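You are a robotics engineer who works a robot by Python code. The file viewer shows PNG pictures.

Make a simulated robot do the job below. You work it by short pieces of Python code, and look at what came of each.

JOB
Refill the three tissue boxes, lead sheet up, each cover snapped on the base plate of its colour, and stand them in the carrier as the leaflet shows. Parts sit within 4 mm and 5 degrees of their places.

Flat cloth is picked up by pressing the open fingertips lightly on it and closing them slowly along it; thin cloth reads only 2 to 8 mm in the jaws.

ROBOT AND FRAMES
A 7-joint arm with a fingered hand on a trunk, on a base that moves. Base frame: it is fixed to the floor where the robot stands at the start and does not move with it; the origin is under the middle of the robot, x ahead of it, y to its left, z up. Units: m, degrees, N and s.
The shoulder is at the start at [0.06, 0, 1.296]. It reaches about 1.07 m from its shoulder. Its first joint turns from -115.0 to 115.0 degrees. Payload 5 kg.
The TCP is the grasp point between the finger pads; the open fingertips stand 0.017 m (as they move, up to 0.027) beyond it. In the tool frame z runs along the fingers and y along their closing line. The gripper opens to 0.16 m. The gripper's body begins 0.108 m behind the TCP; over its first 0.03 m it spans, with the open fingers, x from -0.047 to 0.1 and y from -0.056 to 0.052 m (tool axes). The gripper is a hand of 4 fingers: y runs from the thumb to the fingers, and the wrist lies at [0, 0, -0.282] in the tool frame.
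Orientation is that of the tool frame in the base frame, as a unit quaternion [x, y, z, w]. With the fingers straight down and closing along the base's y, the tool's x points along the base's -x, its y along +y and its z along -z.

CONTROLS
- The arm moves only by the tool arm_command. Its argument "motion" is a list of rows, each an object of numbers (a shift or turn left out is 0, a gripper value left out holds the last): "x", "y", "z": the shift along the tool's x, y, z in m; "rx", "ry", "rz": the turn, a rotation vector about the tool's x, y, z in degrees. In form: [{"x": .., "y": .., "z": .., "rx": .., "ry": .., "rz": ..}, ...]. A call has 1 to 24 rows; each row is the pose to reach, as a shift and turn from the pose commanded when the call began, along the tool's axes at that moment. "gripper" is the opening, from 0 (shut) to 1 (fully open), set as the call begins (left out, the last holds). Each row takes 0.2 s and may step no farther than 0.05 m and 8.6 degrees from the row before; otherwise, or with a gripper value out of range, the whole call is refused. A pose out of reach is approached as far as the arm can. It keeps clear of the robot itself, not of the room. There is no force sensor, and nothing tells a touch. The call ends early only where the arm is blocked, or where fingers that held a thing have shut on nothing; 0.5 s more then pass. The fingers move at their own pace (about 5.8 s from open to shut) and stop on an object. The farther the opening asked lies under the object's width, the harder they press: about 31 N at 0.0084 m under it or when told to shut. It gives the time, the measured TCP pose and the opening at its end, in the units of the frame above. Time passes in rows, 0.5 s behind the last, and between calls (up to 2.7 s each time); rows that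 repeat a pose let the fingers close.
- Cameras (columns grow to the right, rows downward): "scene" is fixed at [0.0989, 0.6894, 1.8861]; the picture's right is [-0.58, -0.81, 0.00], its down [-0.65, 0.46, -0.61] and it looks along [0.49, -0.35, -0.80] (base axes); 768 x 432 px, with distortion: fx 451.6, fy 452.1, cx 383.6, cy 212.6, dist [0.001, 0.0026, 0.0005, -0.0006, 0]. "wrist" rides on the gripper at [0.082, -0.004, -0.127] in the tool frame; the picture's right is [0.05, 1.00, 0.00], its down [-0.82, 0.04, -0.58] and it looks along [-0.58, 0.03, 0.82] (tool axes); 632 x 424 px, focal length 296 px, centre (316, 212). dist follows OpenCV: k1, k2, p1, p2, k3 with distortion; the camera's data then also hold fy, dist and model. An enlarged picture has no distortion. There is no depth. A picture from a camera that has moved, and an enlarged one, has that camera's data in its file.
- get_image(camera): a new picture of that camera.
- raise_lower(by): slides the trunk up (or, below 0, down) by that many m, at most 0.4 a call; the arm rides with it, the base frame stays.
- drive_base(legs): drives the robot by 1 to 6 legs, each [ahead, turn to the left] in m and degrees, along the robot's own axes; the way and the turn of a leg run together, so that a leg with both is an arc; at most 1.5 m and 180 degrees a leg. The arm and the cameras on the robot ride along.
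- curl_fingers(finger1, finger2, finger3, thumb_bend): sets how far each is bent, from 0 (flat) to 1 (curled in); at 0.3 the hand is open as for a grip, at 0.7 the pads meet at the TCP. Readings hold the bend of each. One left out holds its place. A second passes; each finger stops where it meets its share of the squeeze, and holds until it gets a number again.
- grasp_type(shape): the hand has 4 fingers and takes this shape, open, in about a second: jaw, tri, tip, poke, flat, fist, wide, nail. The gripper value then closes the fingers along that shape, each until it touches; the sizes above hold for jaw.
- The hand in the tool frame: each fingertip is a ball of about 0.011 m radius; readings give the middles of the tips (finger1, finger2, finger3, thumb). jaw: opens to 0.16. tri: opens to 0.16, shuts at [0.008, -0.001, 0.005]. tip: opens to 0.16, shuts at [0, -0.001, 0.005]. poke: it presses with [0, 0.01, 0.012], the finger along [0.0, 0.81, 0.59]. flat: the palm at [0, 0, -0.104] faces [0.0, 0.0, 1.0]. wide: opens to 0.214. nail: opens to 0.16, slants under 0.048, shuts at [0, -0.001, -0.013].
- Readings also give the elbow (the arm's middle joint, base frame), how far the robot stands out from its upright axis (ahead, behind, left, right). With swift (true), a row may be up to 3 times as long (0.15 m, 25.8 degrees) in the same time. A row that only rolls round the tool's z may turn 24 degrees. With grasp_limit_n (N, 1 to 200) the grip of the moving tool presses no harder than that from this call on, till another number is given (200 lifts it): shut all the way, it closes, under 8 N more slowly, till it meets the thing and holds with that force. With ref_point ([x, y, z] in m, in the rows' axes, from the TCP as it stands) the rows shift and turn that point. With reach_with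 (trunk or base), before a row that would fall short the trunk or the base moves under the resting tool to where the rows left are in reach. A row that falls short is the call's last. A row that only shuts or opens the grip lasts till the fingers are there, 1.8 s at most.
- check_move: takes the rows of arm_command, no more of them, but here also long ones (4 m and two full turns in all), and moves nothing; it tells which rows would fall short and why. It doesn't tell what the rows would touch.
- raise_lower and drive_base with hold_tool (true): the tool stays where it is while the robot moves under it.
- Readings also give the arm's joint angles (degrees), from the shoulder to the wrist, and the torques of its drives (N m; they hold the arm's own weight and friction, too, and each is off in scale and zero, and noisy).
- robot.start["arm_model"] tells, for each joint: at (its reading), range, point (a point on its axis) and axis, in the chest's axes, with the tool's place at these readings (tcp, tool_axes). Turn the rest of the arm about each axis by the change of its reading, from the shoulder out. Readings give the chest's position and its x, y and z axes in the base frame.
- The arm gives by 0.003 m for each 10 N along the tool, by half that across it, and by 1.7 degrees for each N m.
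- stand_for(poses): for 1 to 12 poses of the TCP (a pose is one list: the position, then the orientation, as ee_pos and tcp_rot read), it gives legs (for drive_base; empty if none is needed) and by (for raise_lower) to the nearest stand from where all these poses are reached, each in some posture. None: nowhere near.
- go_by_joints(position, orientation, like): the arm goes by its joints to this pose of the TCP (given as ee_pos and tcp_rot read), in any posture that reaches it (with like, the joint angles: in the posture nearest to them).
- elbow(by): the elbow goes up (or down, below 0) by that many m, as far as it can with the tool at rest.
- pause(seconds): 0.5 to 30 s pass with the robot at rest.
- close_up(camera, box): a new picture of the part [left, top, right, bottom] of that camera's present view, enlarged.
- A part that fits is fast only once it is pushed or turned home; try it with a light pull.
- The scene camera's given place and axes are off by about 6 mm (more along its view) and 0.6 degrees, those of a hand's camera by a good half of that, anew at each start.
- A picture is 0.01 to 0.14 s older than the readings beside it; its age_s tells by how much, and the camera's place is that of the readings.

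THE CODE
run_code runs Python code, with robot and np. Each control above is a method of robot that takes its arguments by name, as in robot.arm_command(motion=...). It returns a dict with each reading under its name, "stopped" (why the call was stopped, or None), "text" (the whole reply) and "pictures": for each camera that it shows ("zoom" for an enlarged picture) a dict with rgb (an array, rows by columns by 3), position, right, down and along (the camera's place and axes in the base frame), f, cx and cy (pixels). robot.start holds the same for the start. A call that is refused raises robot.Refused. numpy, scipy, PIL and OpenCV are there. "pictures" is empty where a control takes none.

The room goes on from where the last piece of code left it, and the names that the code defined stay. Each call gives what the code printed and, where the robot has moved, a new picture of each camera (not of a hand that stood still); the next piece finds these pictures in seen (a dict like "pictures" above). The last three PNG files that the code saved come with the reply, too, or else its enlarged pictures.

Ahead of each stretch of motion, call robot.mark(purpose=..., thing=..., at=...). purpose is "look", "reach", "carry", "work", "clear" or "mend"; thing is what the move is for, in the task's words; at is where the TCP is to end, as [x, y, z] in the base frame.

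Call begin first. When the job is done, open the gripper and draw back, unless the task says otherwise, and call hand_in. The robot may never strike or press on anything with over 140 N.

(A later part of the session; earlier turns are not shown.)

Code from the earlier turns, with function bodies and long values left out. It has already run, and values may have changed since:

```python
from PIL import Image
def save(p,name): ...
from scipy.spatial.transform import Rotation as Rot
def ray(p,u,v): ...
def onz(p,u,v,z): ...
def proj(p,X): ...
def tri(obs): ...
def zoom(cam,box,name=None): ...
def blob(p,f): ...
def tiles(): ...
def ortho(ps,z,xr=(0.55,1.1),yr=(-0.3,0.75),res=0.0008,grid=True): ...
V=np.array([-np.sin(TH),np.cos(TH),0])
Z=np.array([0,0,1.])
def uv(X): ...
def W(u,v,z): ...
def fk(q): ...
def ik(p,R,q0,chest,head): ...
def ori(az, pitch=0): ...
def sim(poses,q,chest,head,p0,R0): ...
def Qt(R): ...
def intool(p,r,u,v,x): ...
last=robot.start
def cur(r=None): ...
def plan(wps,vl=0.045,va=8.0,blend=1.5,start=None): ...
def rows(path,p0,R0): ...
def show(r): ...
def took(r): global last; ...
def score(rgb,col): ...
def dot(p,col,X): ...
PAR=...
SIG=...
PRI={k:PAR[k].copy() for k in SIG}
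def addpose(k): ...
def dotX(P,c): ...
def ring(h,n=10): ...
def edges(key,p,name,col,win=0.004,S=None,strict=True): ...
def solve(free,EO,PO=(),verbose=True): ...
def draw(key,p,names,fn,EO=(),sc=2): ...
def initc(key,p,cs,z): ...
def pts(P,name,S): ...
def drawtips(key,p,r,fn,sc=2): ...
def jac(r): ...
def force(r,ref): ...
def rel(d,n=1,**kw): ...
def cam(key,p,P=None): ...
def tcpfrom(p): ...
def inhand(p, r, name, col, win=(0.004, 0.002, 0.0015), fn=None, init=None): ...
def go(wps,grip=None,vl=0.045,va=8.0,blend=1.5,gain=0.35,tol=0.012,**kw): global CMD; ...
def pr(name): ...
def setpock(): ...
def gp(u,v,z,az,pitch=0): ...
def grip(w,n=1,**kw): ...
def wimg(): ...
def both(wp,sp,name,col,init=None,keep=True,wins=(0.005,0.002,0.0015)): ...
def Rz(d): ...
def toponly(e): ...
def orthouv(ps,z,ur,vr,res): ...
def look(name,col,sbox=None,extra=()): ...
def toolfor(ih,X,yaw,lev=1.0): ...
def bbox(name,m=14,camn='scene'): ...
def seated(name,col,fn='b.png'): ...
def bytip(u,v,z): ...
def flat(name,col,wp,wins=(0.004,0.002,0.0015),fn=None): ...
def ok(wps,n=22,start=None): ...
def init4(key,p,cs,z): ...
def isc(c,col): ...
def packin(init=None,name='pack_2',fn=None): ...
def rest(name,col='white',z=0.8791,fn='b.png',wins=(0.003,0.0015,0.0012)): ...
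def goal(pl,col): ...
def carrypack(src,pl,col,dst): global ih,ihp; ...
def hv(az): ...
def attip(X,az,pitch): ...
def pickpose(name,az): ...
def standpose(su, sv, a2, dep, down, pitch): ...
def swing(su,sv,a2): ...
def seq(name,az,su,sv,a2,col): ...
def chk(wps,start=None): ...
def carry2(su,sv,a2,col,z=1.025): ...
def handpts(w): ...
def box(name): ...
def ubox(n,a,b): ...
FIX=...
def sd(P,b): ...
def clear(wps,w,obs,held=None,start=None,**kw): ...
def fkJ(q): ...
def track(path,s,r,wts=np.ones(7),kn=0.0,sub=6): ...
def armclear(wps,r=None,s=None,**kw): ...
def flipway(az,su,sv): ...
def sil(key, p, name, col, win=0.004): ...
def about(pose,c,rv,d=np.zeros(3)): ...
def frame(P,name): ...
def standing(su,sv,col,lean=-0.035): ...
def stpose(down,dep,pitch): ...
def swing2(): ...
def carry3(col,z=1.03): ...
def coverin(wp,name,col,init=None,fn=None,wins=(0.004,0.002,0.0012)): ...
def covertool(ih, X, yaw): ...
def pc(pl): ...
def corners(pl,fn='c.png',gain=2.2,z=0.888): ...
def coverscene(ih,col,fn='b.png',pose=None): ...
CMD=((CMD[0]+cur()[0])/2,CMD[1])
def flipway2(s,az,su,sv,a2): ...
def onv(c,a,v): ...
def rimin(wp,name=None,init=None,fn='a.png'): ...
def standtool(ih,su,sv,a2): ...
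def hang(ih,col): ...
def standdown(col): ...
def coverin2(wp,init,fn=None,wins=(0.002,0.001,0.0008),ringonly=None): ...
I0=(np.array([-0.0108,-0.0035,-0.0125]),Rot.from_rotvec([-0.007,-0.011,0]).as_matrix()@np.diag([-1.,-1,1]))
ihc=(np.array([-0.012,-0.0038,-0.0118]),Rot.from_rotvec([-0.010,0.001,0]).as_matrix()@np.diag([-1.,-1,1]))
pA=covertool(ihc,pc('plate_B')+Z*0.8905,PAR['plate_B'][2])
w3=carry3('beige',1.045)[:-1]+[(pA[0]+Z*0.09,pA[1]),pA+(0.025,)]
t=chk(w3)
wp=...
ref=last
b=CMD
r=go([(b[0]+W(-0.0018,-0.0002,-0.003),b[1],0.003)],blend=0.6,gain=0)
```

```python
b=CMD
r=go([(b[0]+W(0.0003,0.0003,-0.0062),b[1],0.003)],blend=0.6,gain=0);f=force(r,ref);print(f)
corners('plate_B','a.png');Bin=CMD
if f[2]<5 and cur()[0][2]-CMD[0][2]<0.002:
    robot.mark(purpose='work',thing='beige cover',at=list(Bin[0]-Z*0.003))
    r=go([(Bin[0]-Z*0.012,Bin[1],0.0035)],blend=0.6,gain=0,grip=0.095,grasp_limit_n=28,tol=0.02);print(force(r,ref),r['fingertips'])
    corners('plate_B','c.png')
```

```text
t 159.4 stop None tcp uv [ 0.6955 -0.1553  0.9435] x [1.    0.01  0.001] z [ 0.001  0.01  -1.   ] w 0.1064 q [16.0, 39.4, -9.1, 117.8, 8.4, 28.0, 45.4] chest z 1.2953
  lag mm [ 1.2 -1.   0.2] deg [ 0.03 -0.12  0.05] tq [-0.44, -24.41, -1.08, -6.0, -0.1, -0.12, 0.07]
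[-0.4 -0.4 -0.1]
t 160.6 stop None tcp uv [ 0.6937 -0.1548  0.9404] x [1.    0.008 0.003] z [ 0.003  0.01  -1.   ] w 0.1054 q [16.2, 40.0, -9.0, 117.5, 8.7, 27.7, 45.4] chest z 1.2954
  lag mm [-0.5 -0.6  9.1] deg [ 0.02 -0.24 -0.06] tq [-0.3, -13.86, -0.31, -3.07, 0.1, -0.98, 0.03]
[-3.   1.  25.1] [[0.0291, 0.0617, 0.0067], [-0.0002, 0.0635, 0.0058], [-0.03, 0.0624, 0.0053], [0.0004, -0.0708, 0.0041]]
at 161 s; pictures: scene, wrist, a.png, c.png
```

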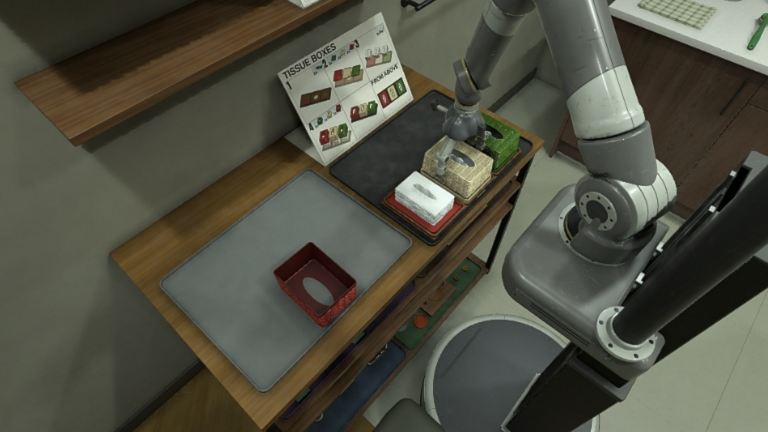

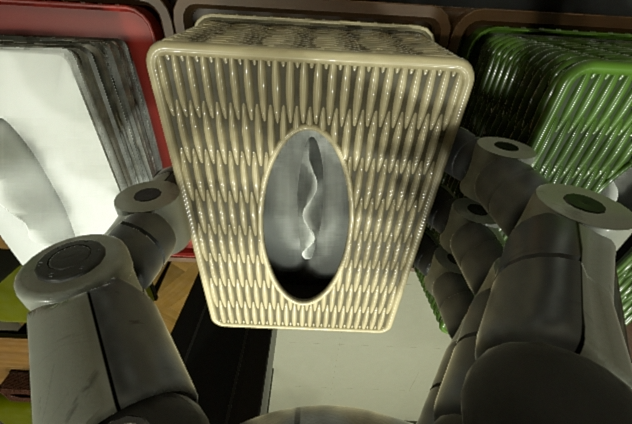

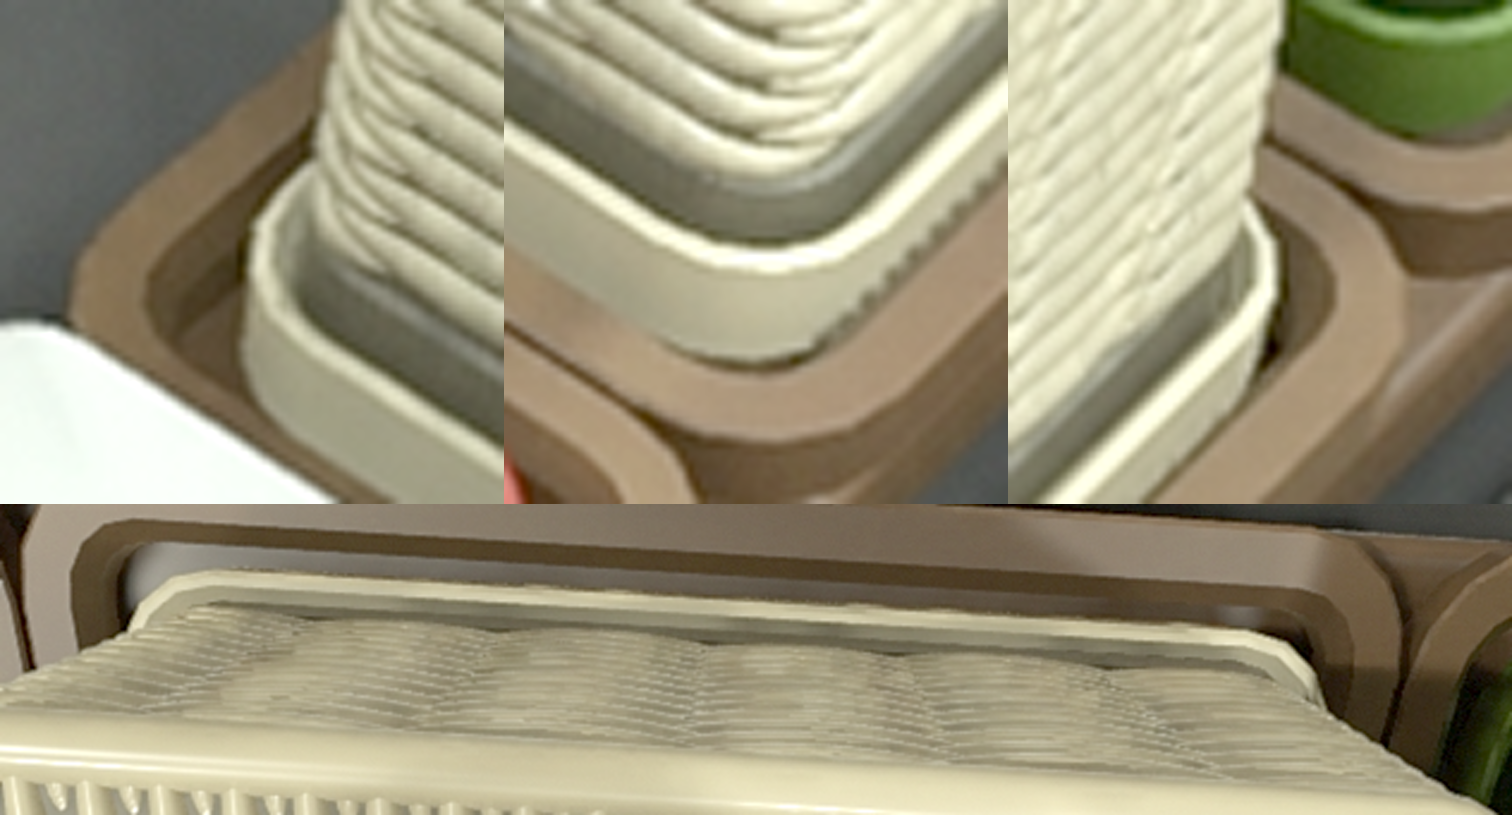

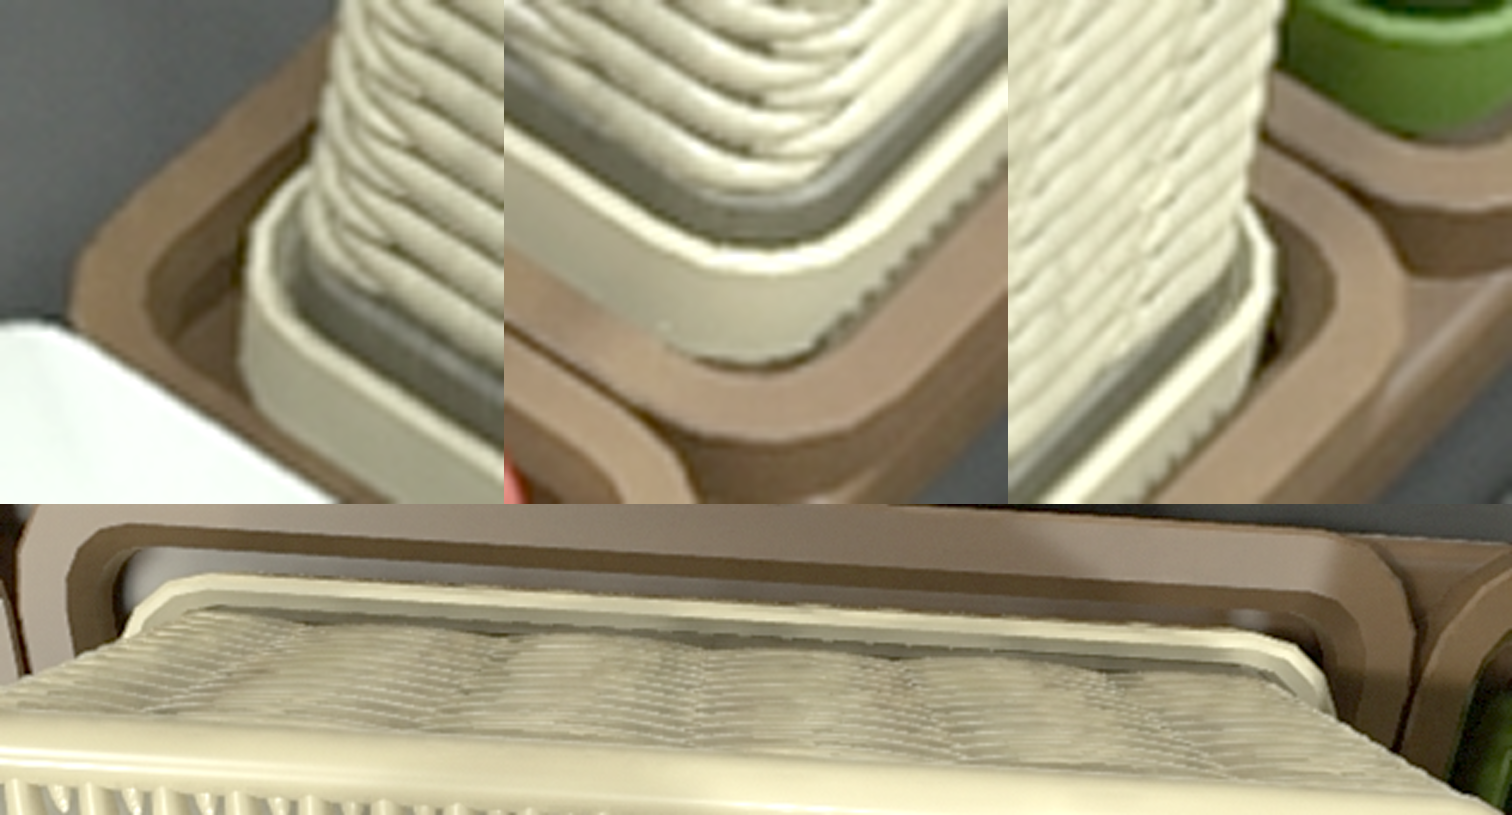

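```python
r=go([(Bin[0]+Z*0.002,Bin[1],0.005)],blend=0.6,gain=0);print(force(r,ref))
corners('plate_B')
```

```text
t 161.8 stop None tcp uv [ 0.6941 -0.1545  0.9448] x [ 1.     0.008 -0.001] z [-0.001  0.01  -1.   ] w 0.1048 q [16.1, 39.2, -9.2, 117.9, 8.5, 28.1, 45.2] chest z 1.2943
  lag mm [-0.1 -0.2 -0.5] deg [ 0.05 -0.01 -0.06] tq [1.08, -24.45, -1.86, -6.07, -0.12, -0.36, -0.04]
[ 0.2  1.6 -0.1]
at 162 s; pictures: scene, wrist, c.png
```

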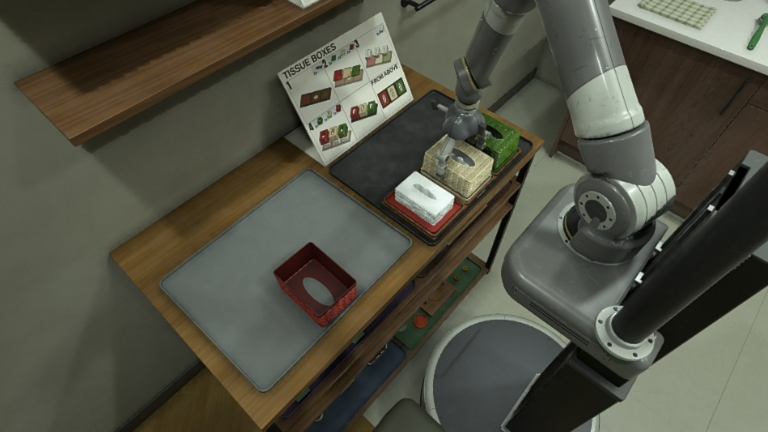

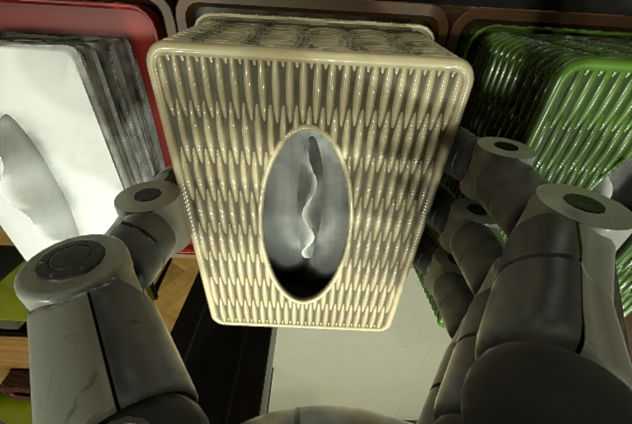

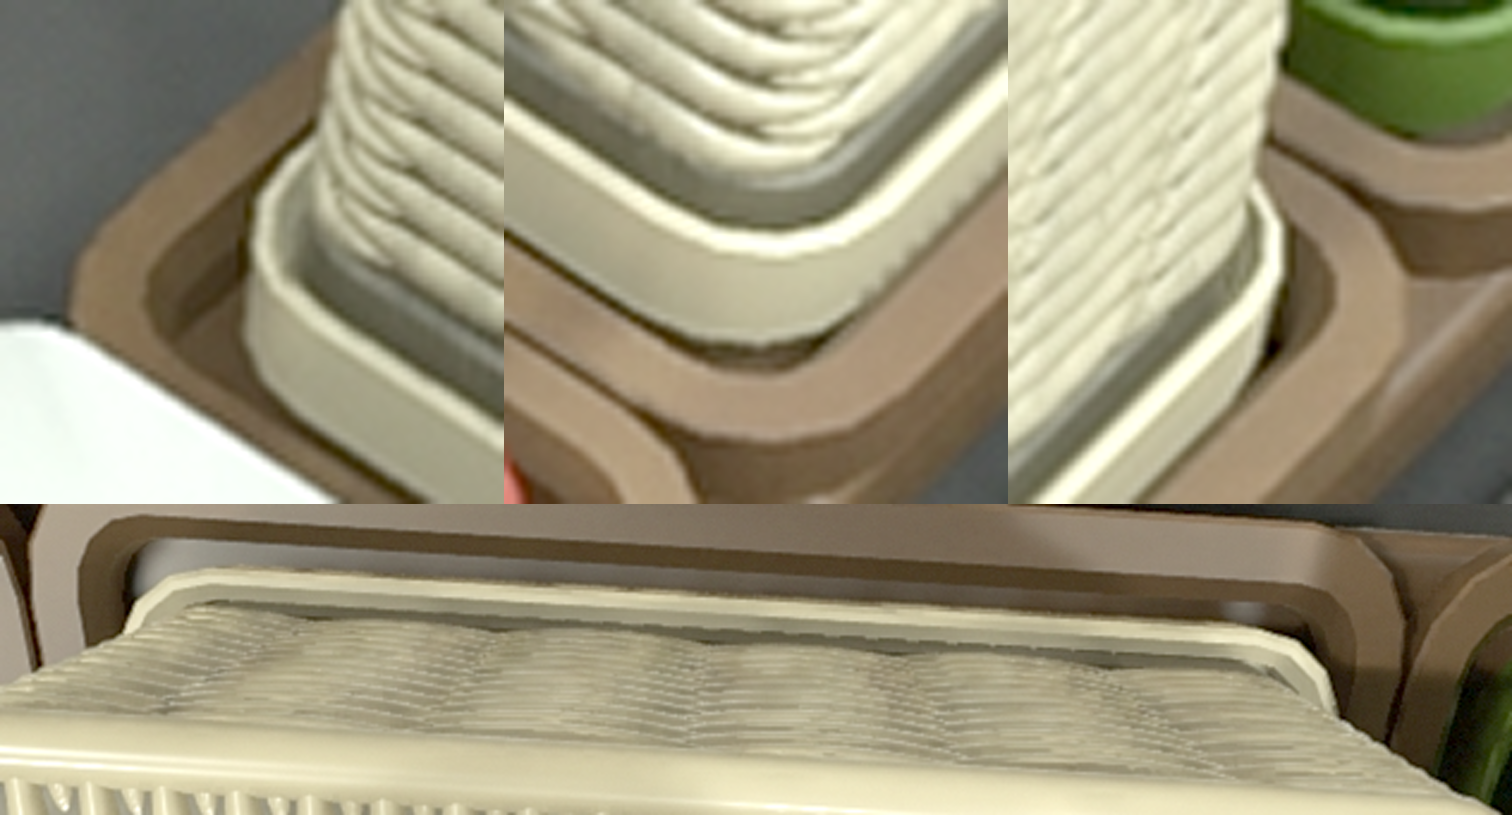

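```python
def setback(col,d):
    global CMD
    robot.mark(purpose='carry',thing=col+' tissue box',at=list(Bin[0]-Z*0.003))
    r=go([(Bin[0]+W(*d),Bin[1],0.004)],blend=0.6,gain=0);print(force(r,ref))
    robot.mark(purpose='clear',thing=col+' tissue box',at=list(CMD[0]+Z*0.06))
    r=grip(0.117);print(force(r,ref));CMD=((CMD[0]+cur()[0])/2,CMD[1])
setback('beige',(0.0003,0.0005,-0.003))
corners('plate_B')
FIX.append(ubox('bbox',(0.60,-0.211,0.86),(0.767,-0.089,0.957)))
PAR['cover_r2']=PAR['cover_red'].copy();sp=zoom('scene',bbox('cover_r2'))
for w in (0.005,0.003,0.002):
    E=[sil('S',sp,'cover_r2','red',w)];solve(['cover_r2'],E,verbose=False)
print(PAR['cover_red'],PAR['cover_r2']);PAR['cover_red']=PAR['cover_red']*0.3+PAR['cover_r2']*0.7
azr=np.degrees(PAR['cover_red'][2]);pk=pickpose('cover_red',azr)
wp_=[(CMD[0]+Z*0.05+V*0.002,CMD[1],0.025),(W(0.70,0.1,1.025),ori(0,15)),(pk[0]+Z*0.09,pk[1]),pk+(0.025,)]
clear(wp_,0.14,FIX+[box('cover_red')]);r2,s2=armclear(wp_);ok(wp_)
o,R=frame(PAR,'cover_red');ihr=(pk[1].T@(o-pk[0]),pk[1].T@R)
def flipway3(s,ih,su,sv,a2):
    sdn=standtool(ih,su,sv,a2);v0=uv(s[0])[1]
    return [(s[0]+Z*0.04,s[1],0.025),attip(W(0.70,(v0+sv)/2,1.01),a2,15),attip(W(su+0.035,sv,1.025),a2,-15),(sdn[0]+Z*0.010,sdn[1],0.02)]
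for su,sv,a2 in [(0.71,0.211,0.5),(0.71,0.28,5),(0.70,0.30,10),(0.69,0.37,10),(0.69,0.37,18)]:
    w1=flipway3(s2,ihr,su,sv,a2);clear(w1,0.116,FIX,held=ihr,start=s2);r3,s3=armclear(w1,r2,s2)
    w2=swing2();r4_,s4=armclear(w2,r3,s3)
    print(su,sv,a2,chk(wp_+w1+w2+carry3('red',1.045))[:110])
```

```text
t 162.4 stop None tcp uv [ 0.6947 -0.1548  0.9415] x [ 1.     0.008 -0.001] z [-0.001  0.01  -1.   ] w 0.1048 q [16.1, 39.6, -9.1, 117.8, 8.7, 27.8, 45.2] chest z 1.2944
  lag mm [ 0.1 -1.1  1.2] deg [ 0.05 -0.01 -0.06] tq [0.43, -22.04, -0.99, -5.77, 0.0, -0.28, -0.09]
[-1.3  0.8  6. ]
t 163.7 stop None tcp uv [ 0.6942 -0.1525  0.9412] x [ 1.     0.01  -0.002] z [-0.002  0.004 -1.   ] w 0.1165 q [15.4, 39.6, -9.4, 118.0, 8.6, 27.5, 45.8] chest z 1.2944
  tips [[0.0303, 0.0679, 0.0055], [-0.0004, 0.0681, 0.0059], [-0.03, 0.0677, 0.0056], [-0.0006, -0.0776, 0.003]]
[0.3 3.7 2. ]
[ 0.7088  0.3784 -0.0079] [ 0.7089  0.3761 -0.014 ]
20 rows {'table': (0.012, 19), 'pillar': (0.021, 16), 'packs': (-0.025, 0), 'gbox': (-0.009, 0), 'bbox': (0.005, 0), 'cover_red': (0.001, 19)}
arm {'table': 0.19, 'shelf': 0.232, 'pillar': 0.026, 'packs': 0.21, 'leaflet': 0.382, 'rimback': 0.483, 'gbox': 0.215, 'bbox': 0.203} max err 0.0000 end q [-79.  57. -16. 124.  78. -43. 107.] elbow [0.34 0.37 1.47] min|j6| 0.0 max step 12.0
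every row is in reach
15 rows {'table': (0.014, 0), 'h>table': (0.002, 0), 'shelf': (0.032, 13), 'pillar': (0.021, 0)}
arm {'table': 0.196, 'shelf': 0.037, 'pillar': 0.026, 'packs': 0.252, 'leaflet': 0.212, 'rimback': 0.302, 'gbox': 0.289, 'bbox': 0.247} max err 0.0444 end q [  19.   88.   78.   68.  164. -132.    8.] elbow [ 0.65 -0.06  1.3 ] min|j6| 14.0 max step 46.0
arm {'table': 0.073, 'shelf': 0.039, 'pillar': 0.187, 'packs': 0.072, 'leaflet': 0.225, 'rimback': 0.314, 'gbox': 0.119, 'bbox': 0.075} max err 0.0191 end q [  27.  110.   38.  125.   34. -164.  100.] elbow [ 0.59 -0.1   1.13] min|j6| 93.0 max step 17.0
0.71 0.211 0.5 every row is in reach
15 rows {'table': (0.014, 0), 'h>table': (0.002, 0), 'shelf': (0.033, 13), 'pillar': (0.021, 0)}
arm {'table': 0.196, 'shelf': 0.038, 'pillar': 0.026, 'packs': 0.233, 'leaflet': 0.263, 'rimback': 0.302, 'gbox': 0.312, 'bbox': 0.243} max err 0.0479 end q [   8.   91.   82.   60.  164. -139.   12.] elbow [0.66 0.02 1.28] min|j6| 15.0 max step 44.0
arm {'table': 0.072, 'shelf': 0.039, 'pillar': 0.141, 'packs': 0.073, 'leaflet': 0.273, 'rimback': 0.314, 'gbox': 0.167, 'bbox': 0.089} max err 0.0214 end q [  16.  109.   42.  121.   40. -164.  102.] elbow [ 0.62 -0.04  1.14] min|j6| 100.0 max step 15.0
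0.71 0.28 5 every row is in reach
15 rows {'table': (0.014, 0), 'h>table': (0.002, 0), 'shelf': (0.041, 13), 'pillar': (0.021, 0)}
arm {'table': 0.196, 'shelf': 0.046, 'pillar': 0.026, 'packs': 0.235, 'leaflet': 0.297, 'rimback': 0.305, 'gbox': 0.33, 'bbox': 0.254} max err 0.0523 end q [   4.   91.   81.   58.  164. -141.   11.] elbow [0.66 0.04 1.28] min|j6| 13.0 max step 48.0
arm {'table': 0.078, 'shelf': 0.048, 'pillar': 0.143, 'packs': 0.074, 'leaflet': 0.306, 'rimback': 0.317, 'gbox': 0.169, 'bbox': 0.09} max err 0.0248 end q [  16.  109.   41.  122.   28. -153.   92.] elbow [ 0.62 -0.04  1.14] min|j6| 101.0 max step 12.0
0.7 0.3 10 every row is in reach
15 rows {'table': (0.014, 0), 'h>table': (0.002, 0), 'shelf': (0.048, 14), 'pillar': (0.021, 0)}
arm {'table': 0.196, 'shelf': 0.053, 'pillar': 0.026, 'packs': 0.222, 'leaflet': 0.355, 'rimback': 0.308, 'gbox': 0.362, 'bbox': 0.267} max err 0.0487 end q [  -6.   94.   88.   48.  164. -147.   18.] elbow [0.65 0.11 1.27] min|j6| 15.0 max step 41.0
arm {'table': 0.086, 'shelf': 0.055, 'pillar': 0.072, 'packs': 0.087, 'leaflet': 0.362, 'rimback': 0.32, 'gbox': 0.232, 'bbox': 0.125} max err 0.0194 end q [   3.  110.   47.  115.   46. -164.  103.] elbow [0.62 0.04 1.14] min|j6| 108.0 max step 14.0
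0.69 0.37 10 every row is in reach
15 rows {'table': (0.014, 0), 'h>table': (0.003, 0), 'shelf': (0.053, 14), 'pillar': (0.021, 0)}
arm {'table': 0.197, 'shelf': 0.058, 'pillar': 0.026, 'packs': 0.239, 'leaflet': 0.382, 'rimback': 0.311, 'gbox': 0.392, 'bbox': 0.292} max err 0.0697 end q [ -10.   92.   85.   43.  164. -153.   14.] elbow [0.64 0.14 1.27] min|j6| 12.0 max step 50.0
arm {'table': 0.079, 'shelf': 0.06, 'pillar': 0.11, 'packs': 0.069, 'leaflet': 0.37, 'rimback': 0.323, 'gbox': 0.178, 'bbox': 0.085} max err 0.0346 end q [  12.  111.   45.  119.   12. -137.   76.] elbow [ 0.62 -0.01  1.13] min|j6| 108.0 max step 13.0
0.69 0.37 18 every row is in reach
at 164 s; pictures: scene, wrist, c.png
```

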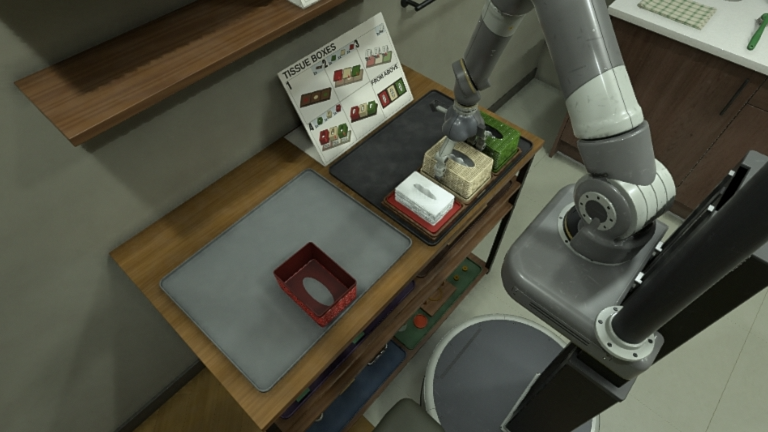

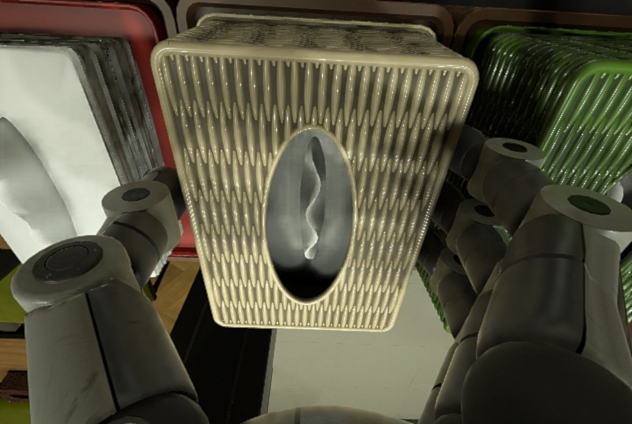

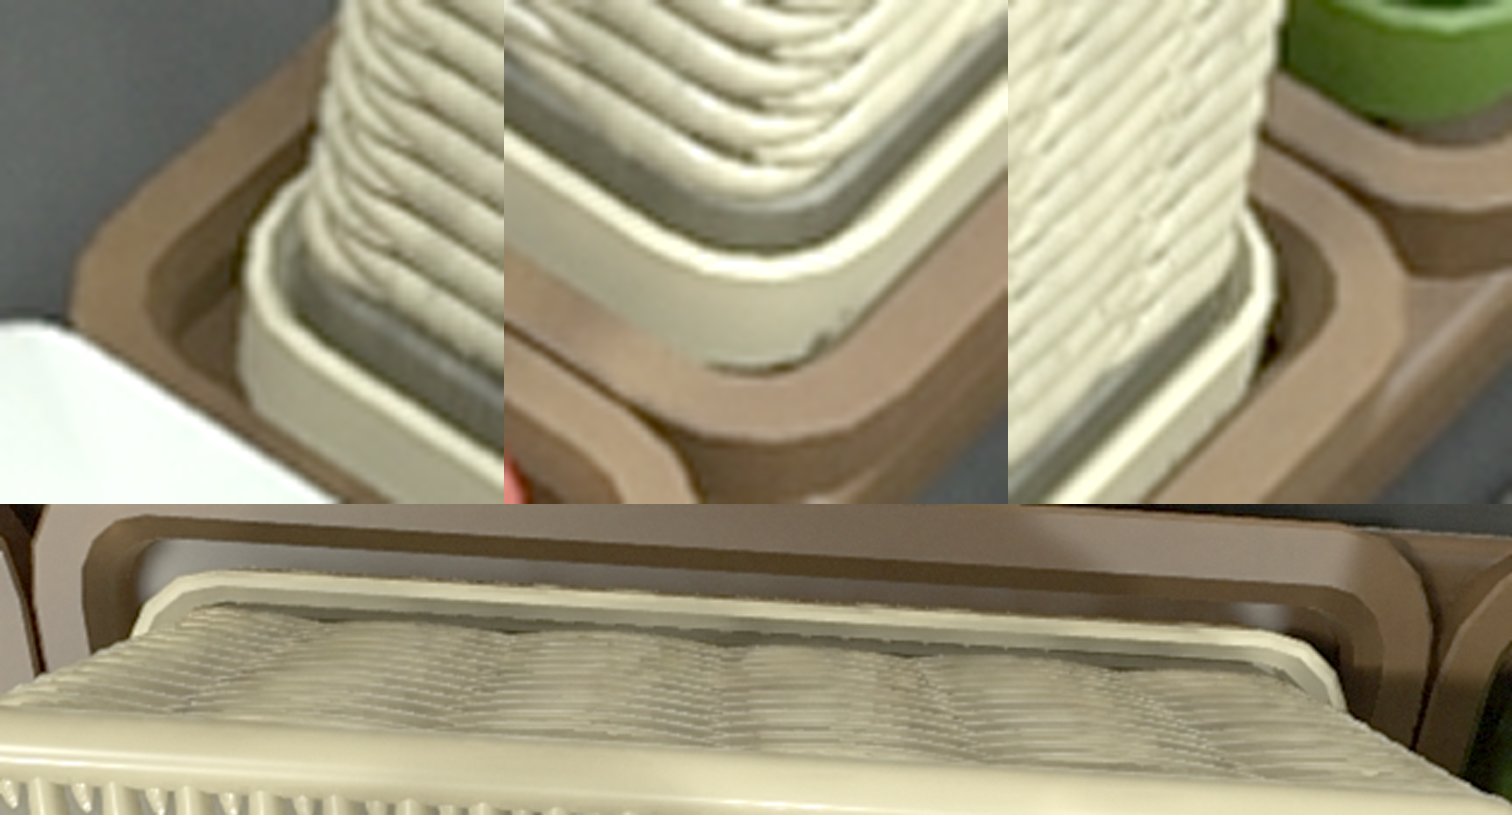

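```python
corners('plate_G','a.png')
b=CMD
r=go([(b[0]+V*0.003+Z*0.001,b[1],0.003)],blend=0.6,gain=0.5);print(force(r,ref),r['fingertips'])
corners('plate_G','b.png');zoom('wrist',[380,90,600,280],'c.png')
```

```text
t 164.6 stop None tcp uv [ 0.6933 -0.1512  0.9414] x [ 1.     0.01  -0.001] z [-0.001  0.006 -1.   ] w 0.1189 q [15.5, 39.5, -9.2, 118.1, 8.8, 27.5, 45.7] chest z 1.2944
  lag mm [-1.1 -1.  -0.4] deg [-0.18  0.01  0.05] tq [0.6, -23.14, -1.38, -5.8, -0.17, -0.35, 0.09]
[-0.5  1.   3.1] [[0.0297, 0.0692, 0.006], [-0.0002, 0.069, 0.0058], [-0.0295, 0.0699, 0.0061], [-0.0006, -0.0776, 0.003]]
at 165 s; pictures: scene, wrist, a.png, b.png, c.png
```

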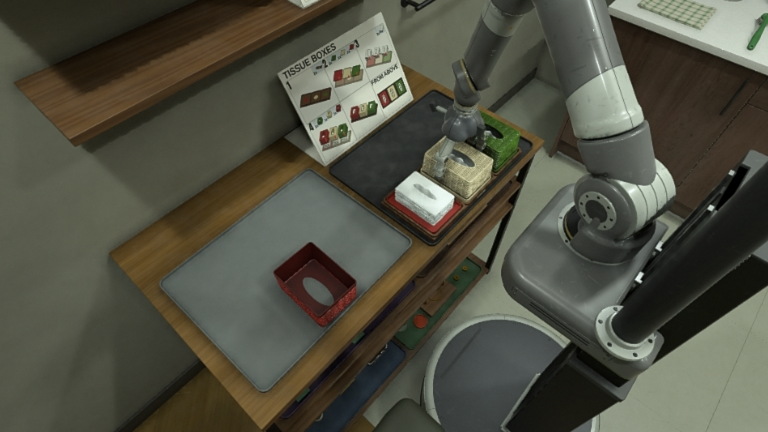

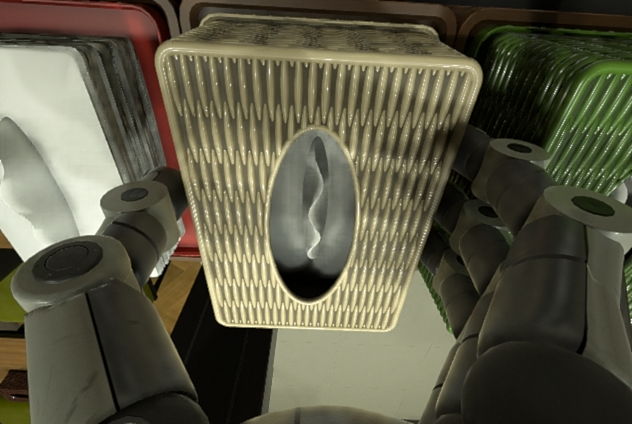

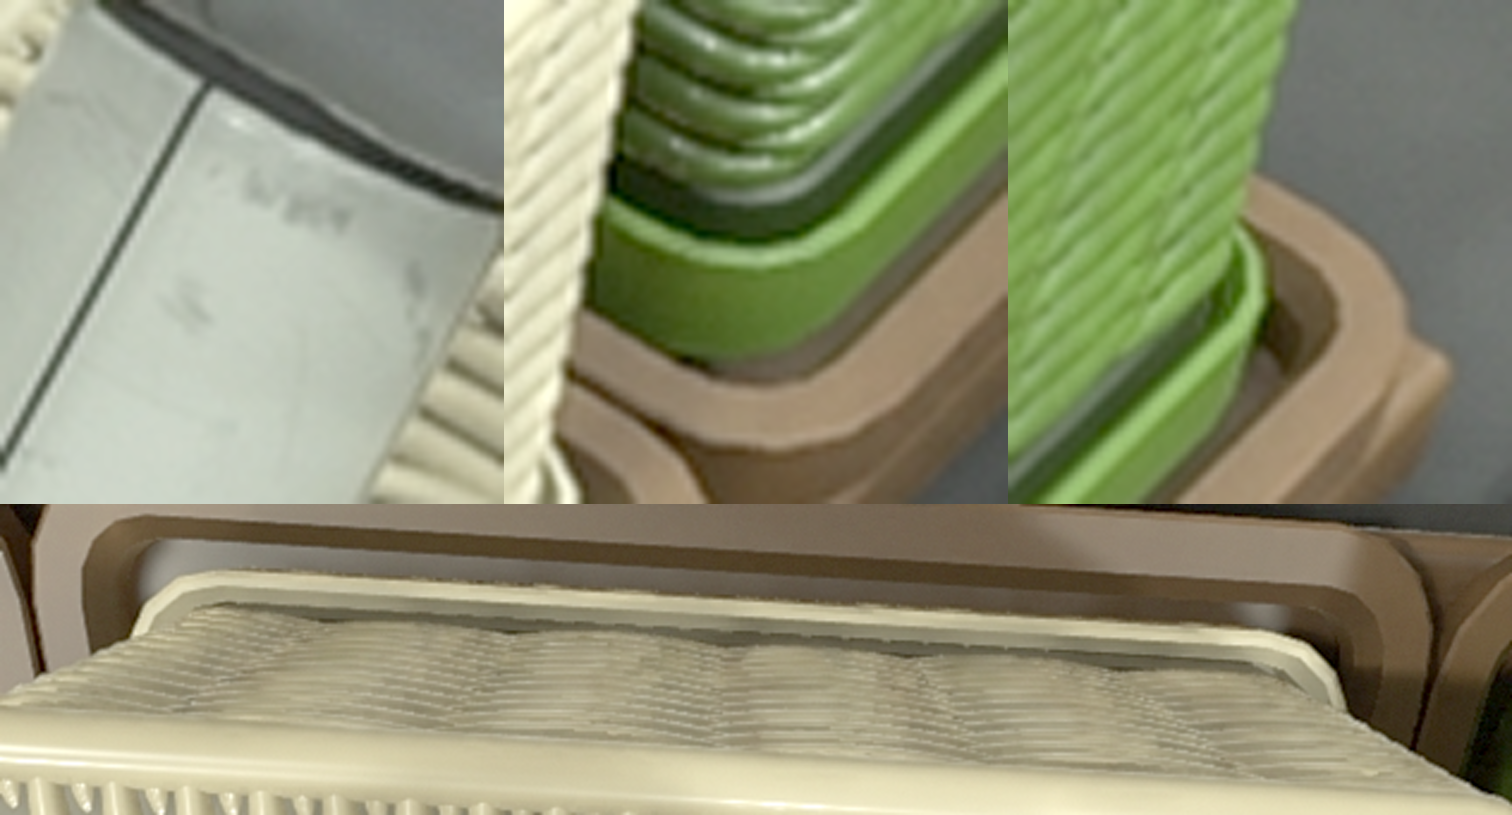

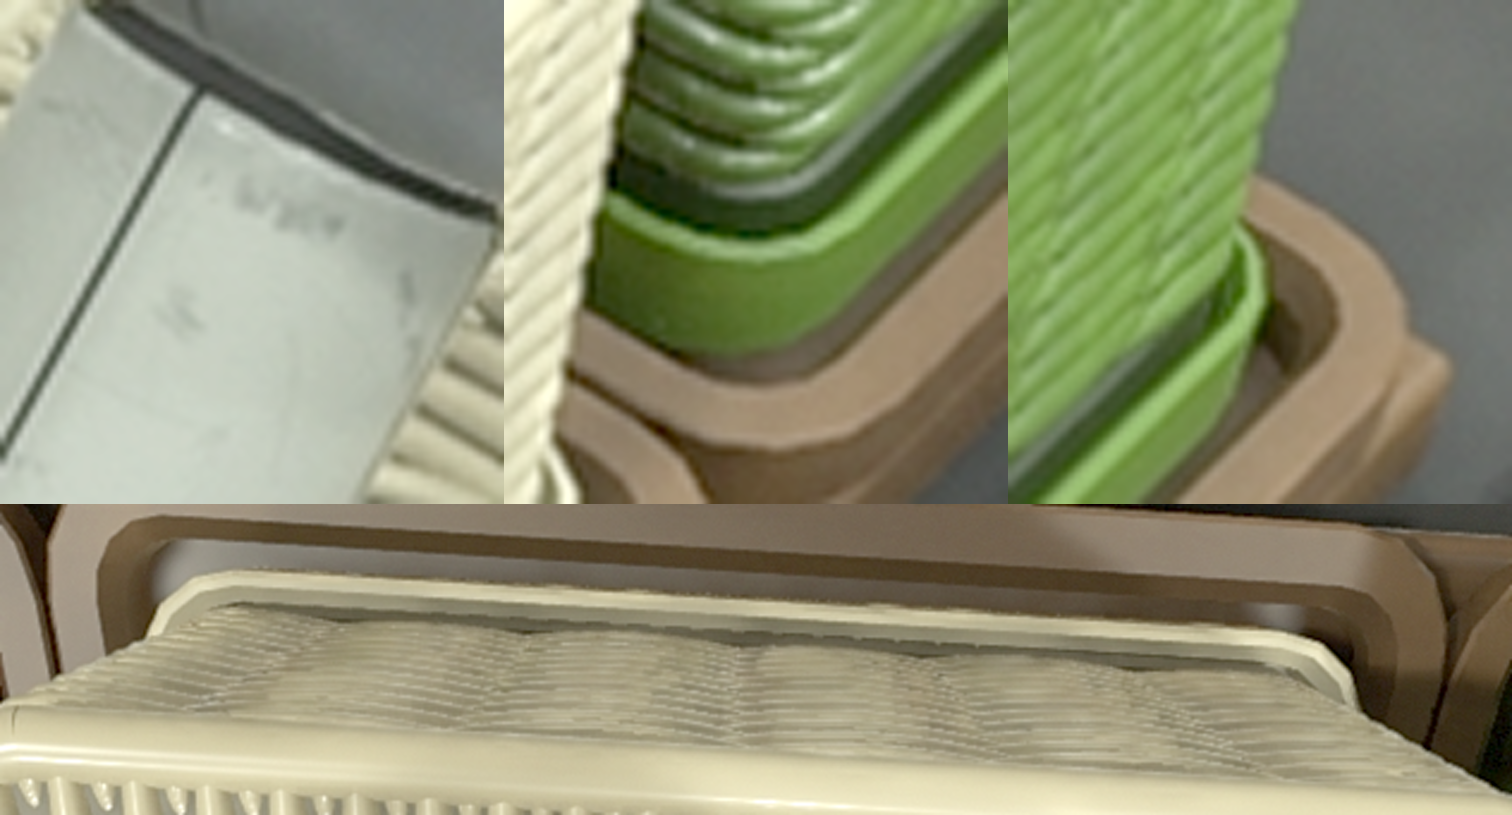

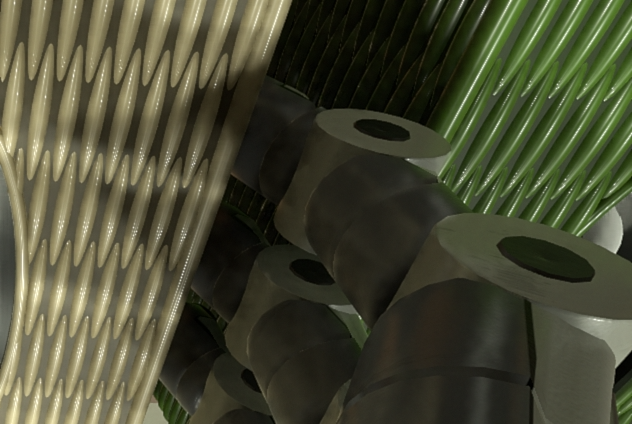

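```python
b=CMD
r=go([(b[0]+V*0.003,b[1],0.003),(b[0]+V*0.0035+Z*0.006,b[1],0.004)],blend=0.6,gain=0.3);print(force(r,ref),r['fingertips'])
corners('plate_G','b.png');corners('plate_B','c.png')
```

```text
t 165.8 stop None tcp uv [ 0.6948 -0.1471  0.9475] x [1.    0.01  0.001] z [ 0.001  0.008 -1.   ] w 0.1174 q [14.8, 38.7, -9.5, 118.3, 8.6, 28.2, 46.0] chest z 1.2944
  lag mm [ 1.   0.1 -0.1] deg [ 0.01 -0.12  0.03] tq [-0.93, -23.24, -1.31, -5.72, 0.0, 0.07, 0.04]
[-0.6 -0.5  2.5] [[0.0301, 0.0692, 0.0058], [-0.0002, 0.069, 0.0058], [-0.0301, 0.0694, 0.0056], [0.0002, -0.0758, 0.0051]]
at 166 s; pictures: scene, wrist, b.png, c.png
```

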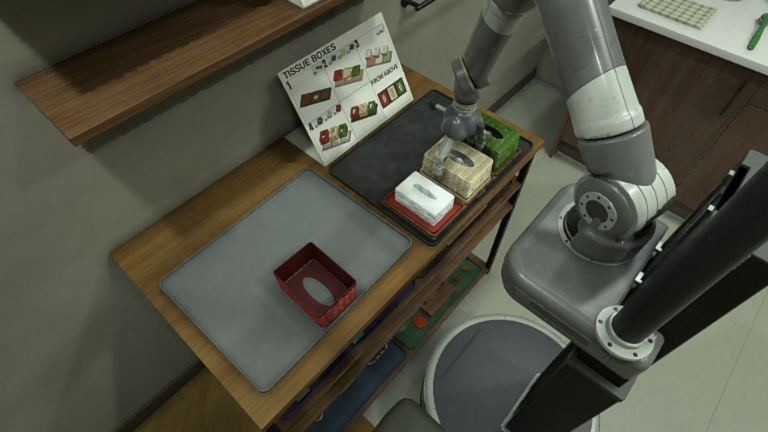

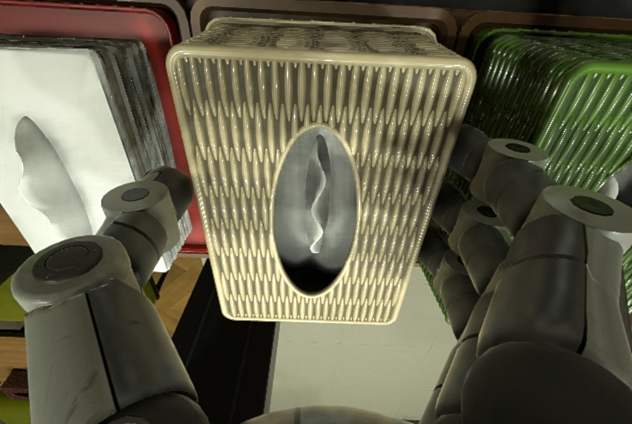

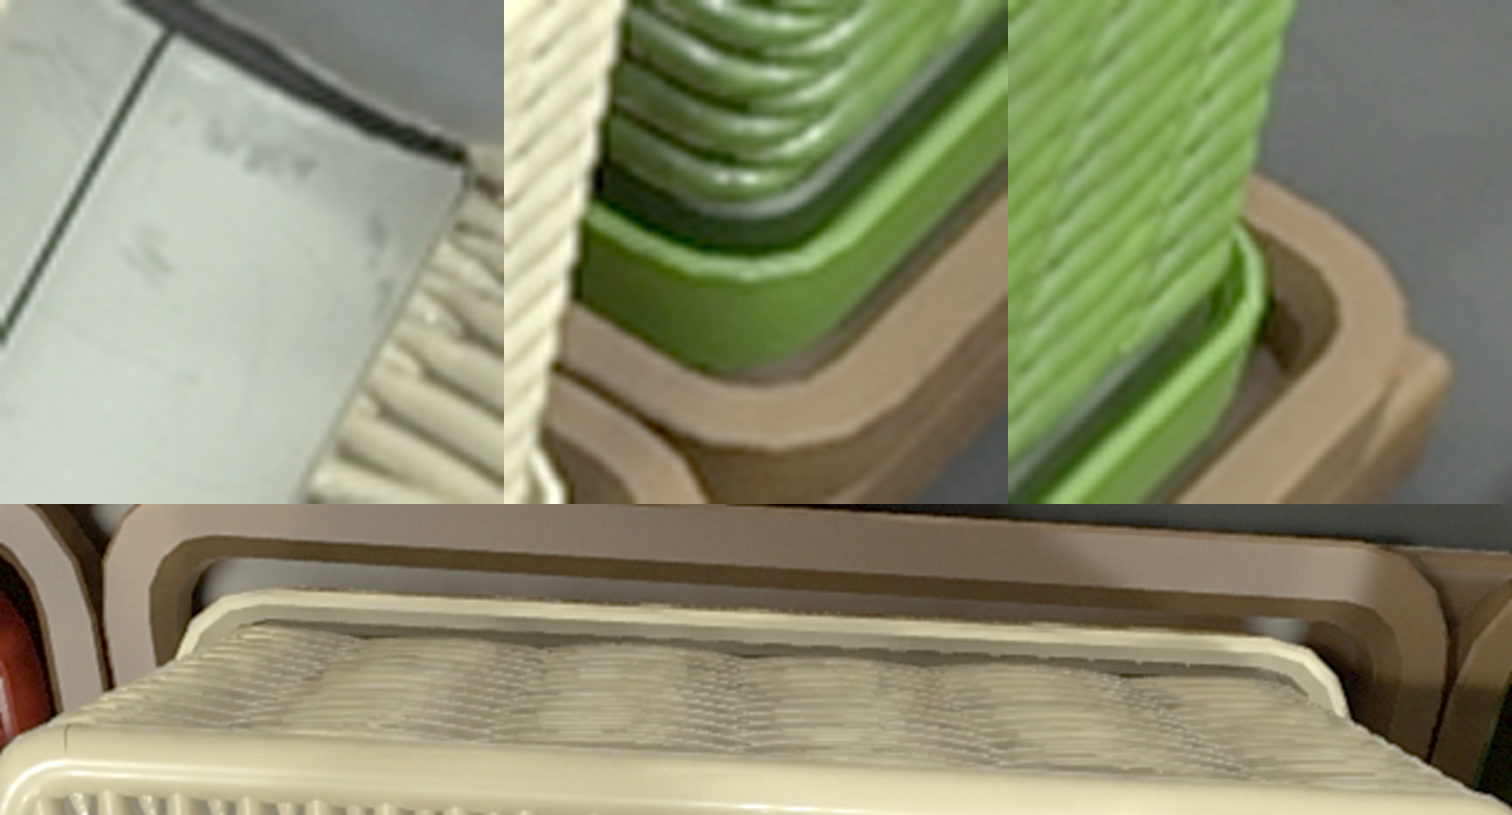

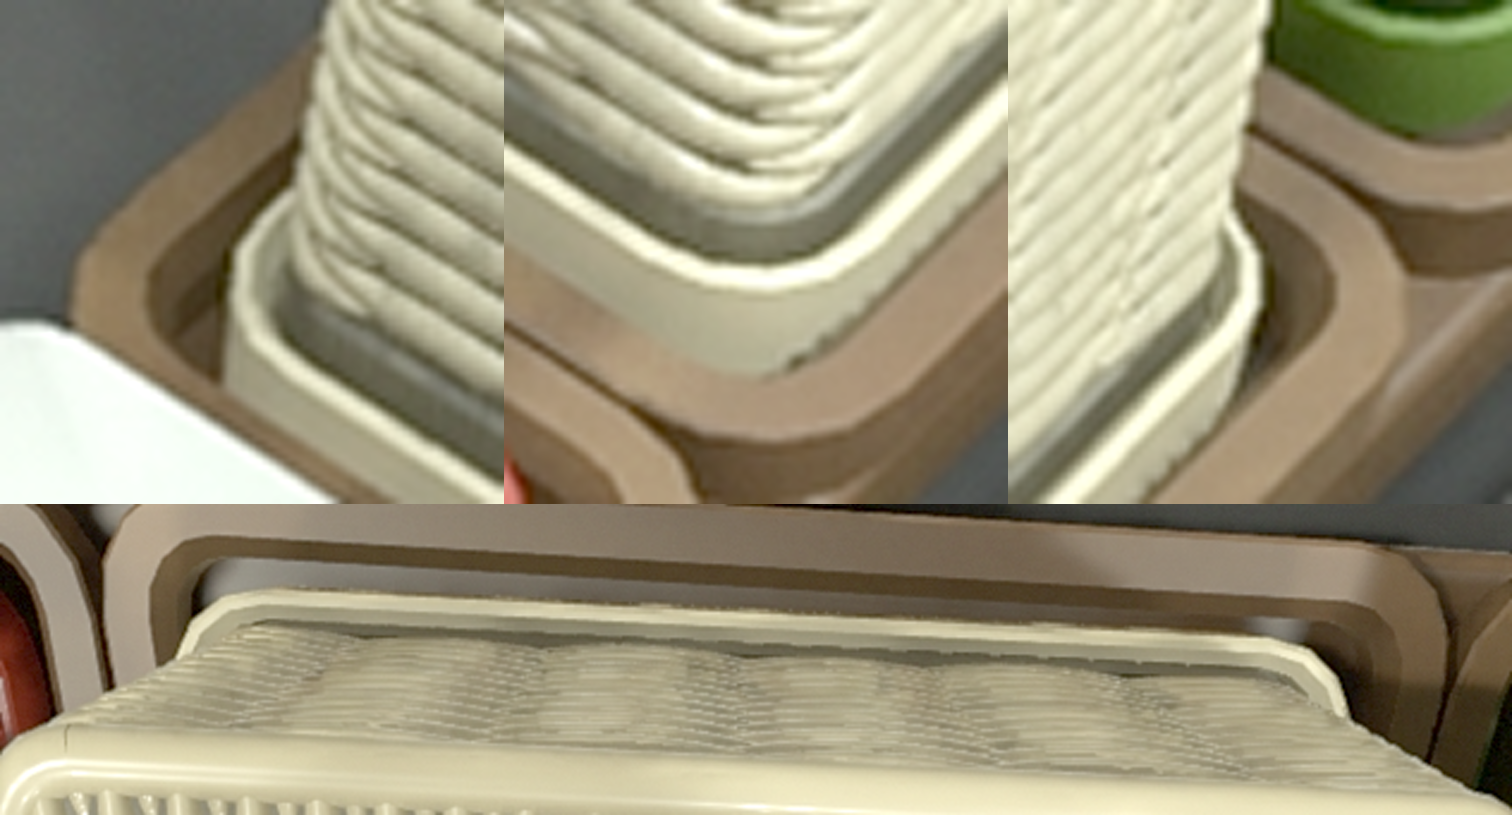

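```python
import inspect
print(last['text'][:1500])
print([ (b[0]) for b in FIX])
p=robot.get_image(camera='scene')['pictures']['scene'];Image.fromarray(p['rgb']).resize((1536,864)).save('a.png')
p=robot.get_image(camera='wrist')['pictures']['wrist'];Image.fromarray(p['rgb']).resize((1264,848)).save('b.png')
```

```text
t: 165.8
ee_pos: [0.7102, 0.0043, 0.9475]
tcp_rot: [0.994, 0.112, 0.0, -0.004]
gripper_width: 0.1174
shape: jaw
bend: [0.41, 0.41, 0.41, 0.4]
fingertips: [[0.0301, 0.0692, 0.0058], [-0.0002, 0.069, 0.0058], [-0.0301, 0.0694, 0.0056], [0.0002, -0.0758, 0.0051]]
joint angles: [14.8, 38.7, -9.5, 118.3, 8.6, 28.2, 46.0]
joint torques: [-0.93, -23.24, -1.31, -5.72, 0.0, 0.07, 0.04]
elbow: [0.5271, 0.0678, 1.5714]
joints allow a turn about the tool's z of: [190.0, -270.0]
trunk travel left (down, up): [-0.905, 0.085]
robot x, y, heading: [0.2015, 0.0711, 12.8]
stands out: [0.593, 0.302, 0.345, 0.345]
chest position: [0.1966, 0.0726, 1.2944]
chest axes: [[0.9758, 0.2187, -0.0001], [-0.2187, 0.9758, 0.0], [0.0001, 0.0, 1.0]]
['table', 'shelf', 'pillar', 'packs', 'leaflet', 'rimback', 'gbox', 'bbox']
at 166 s; pictures: a.png, b.png
```

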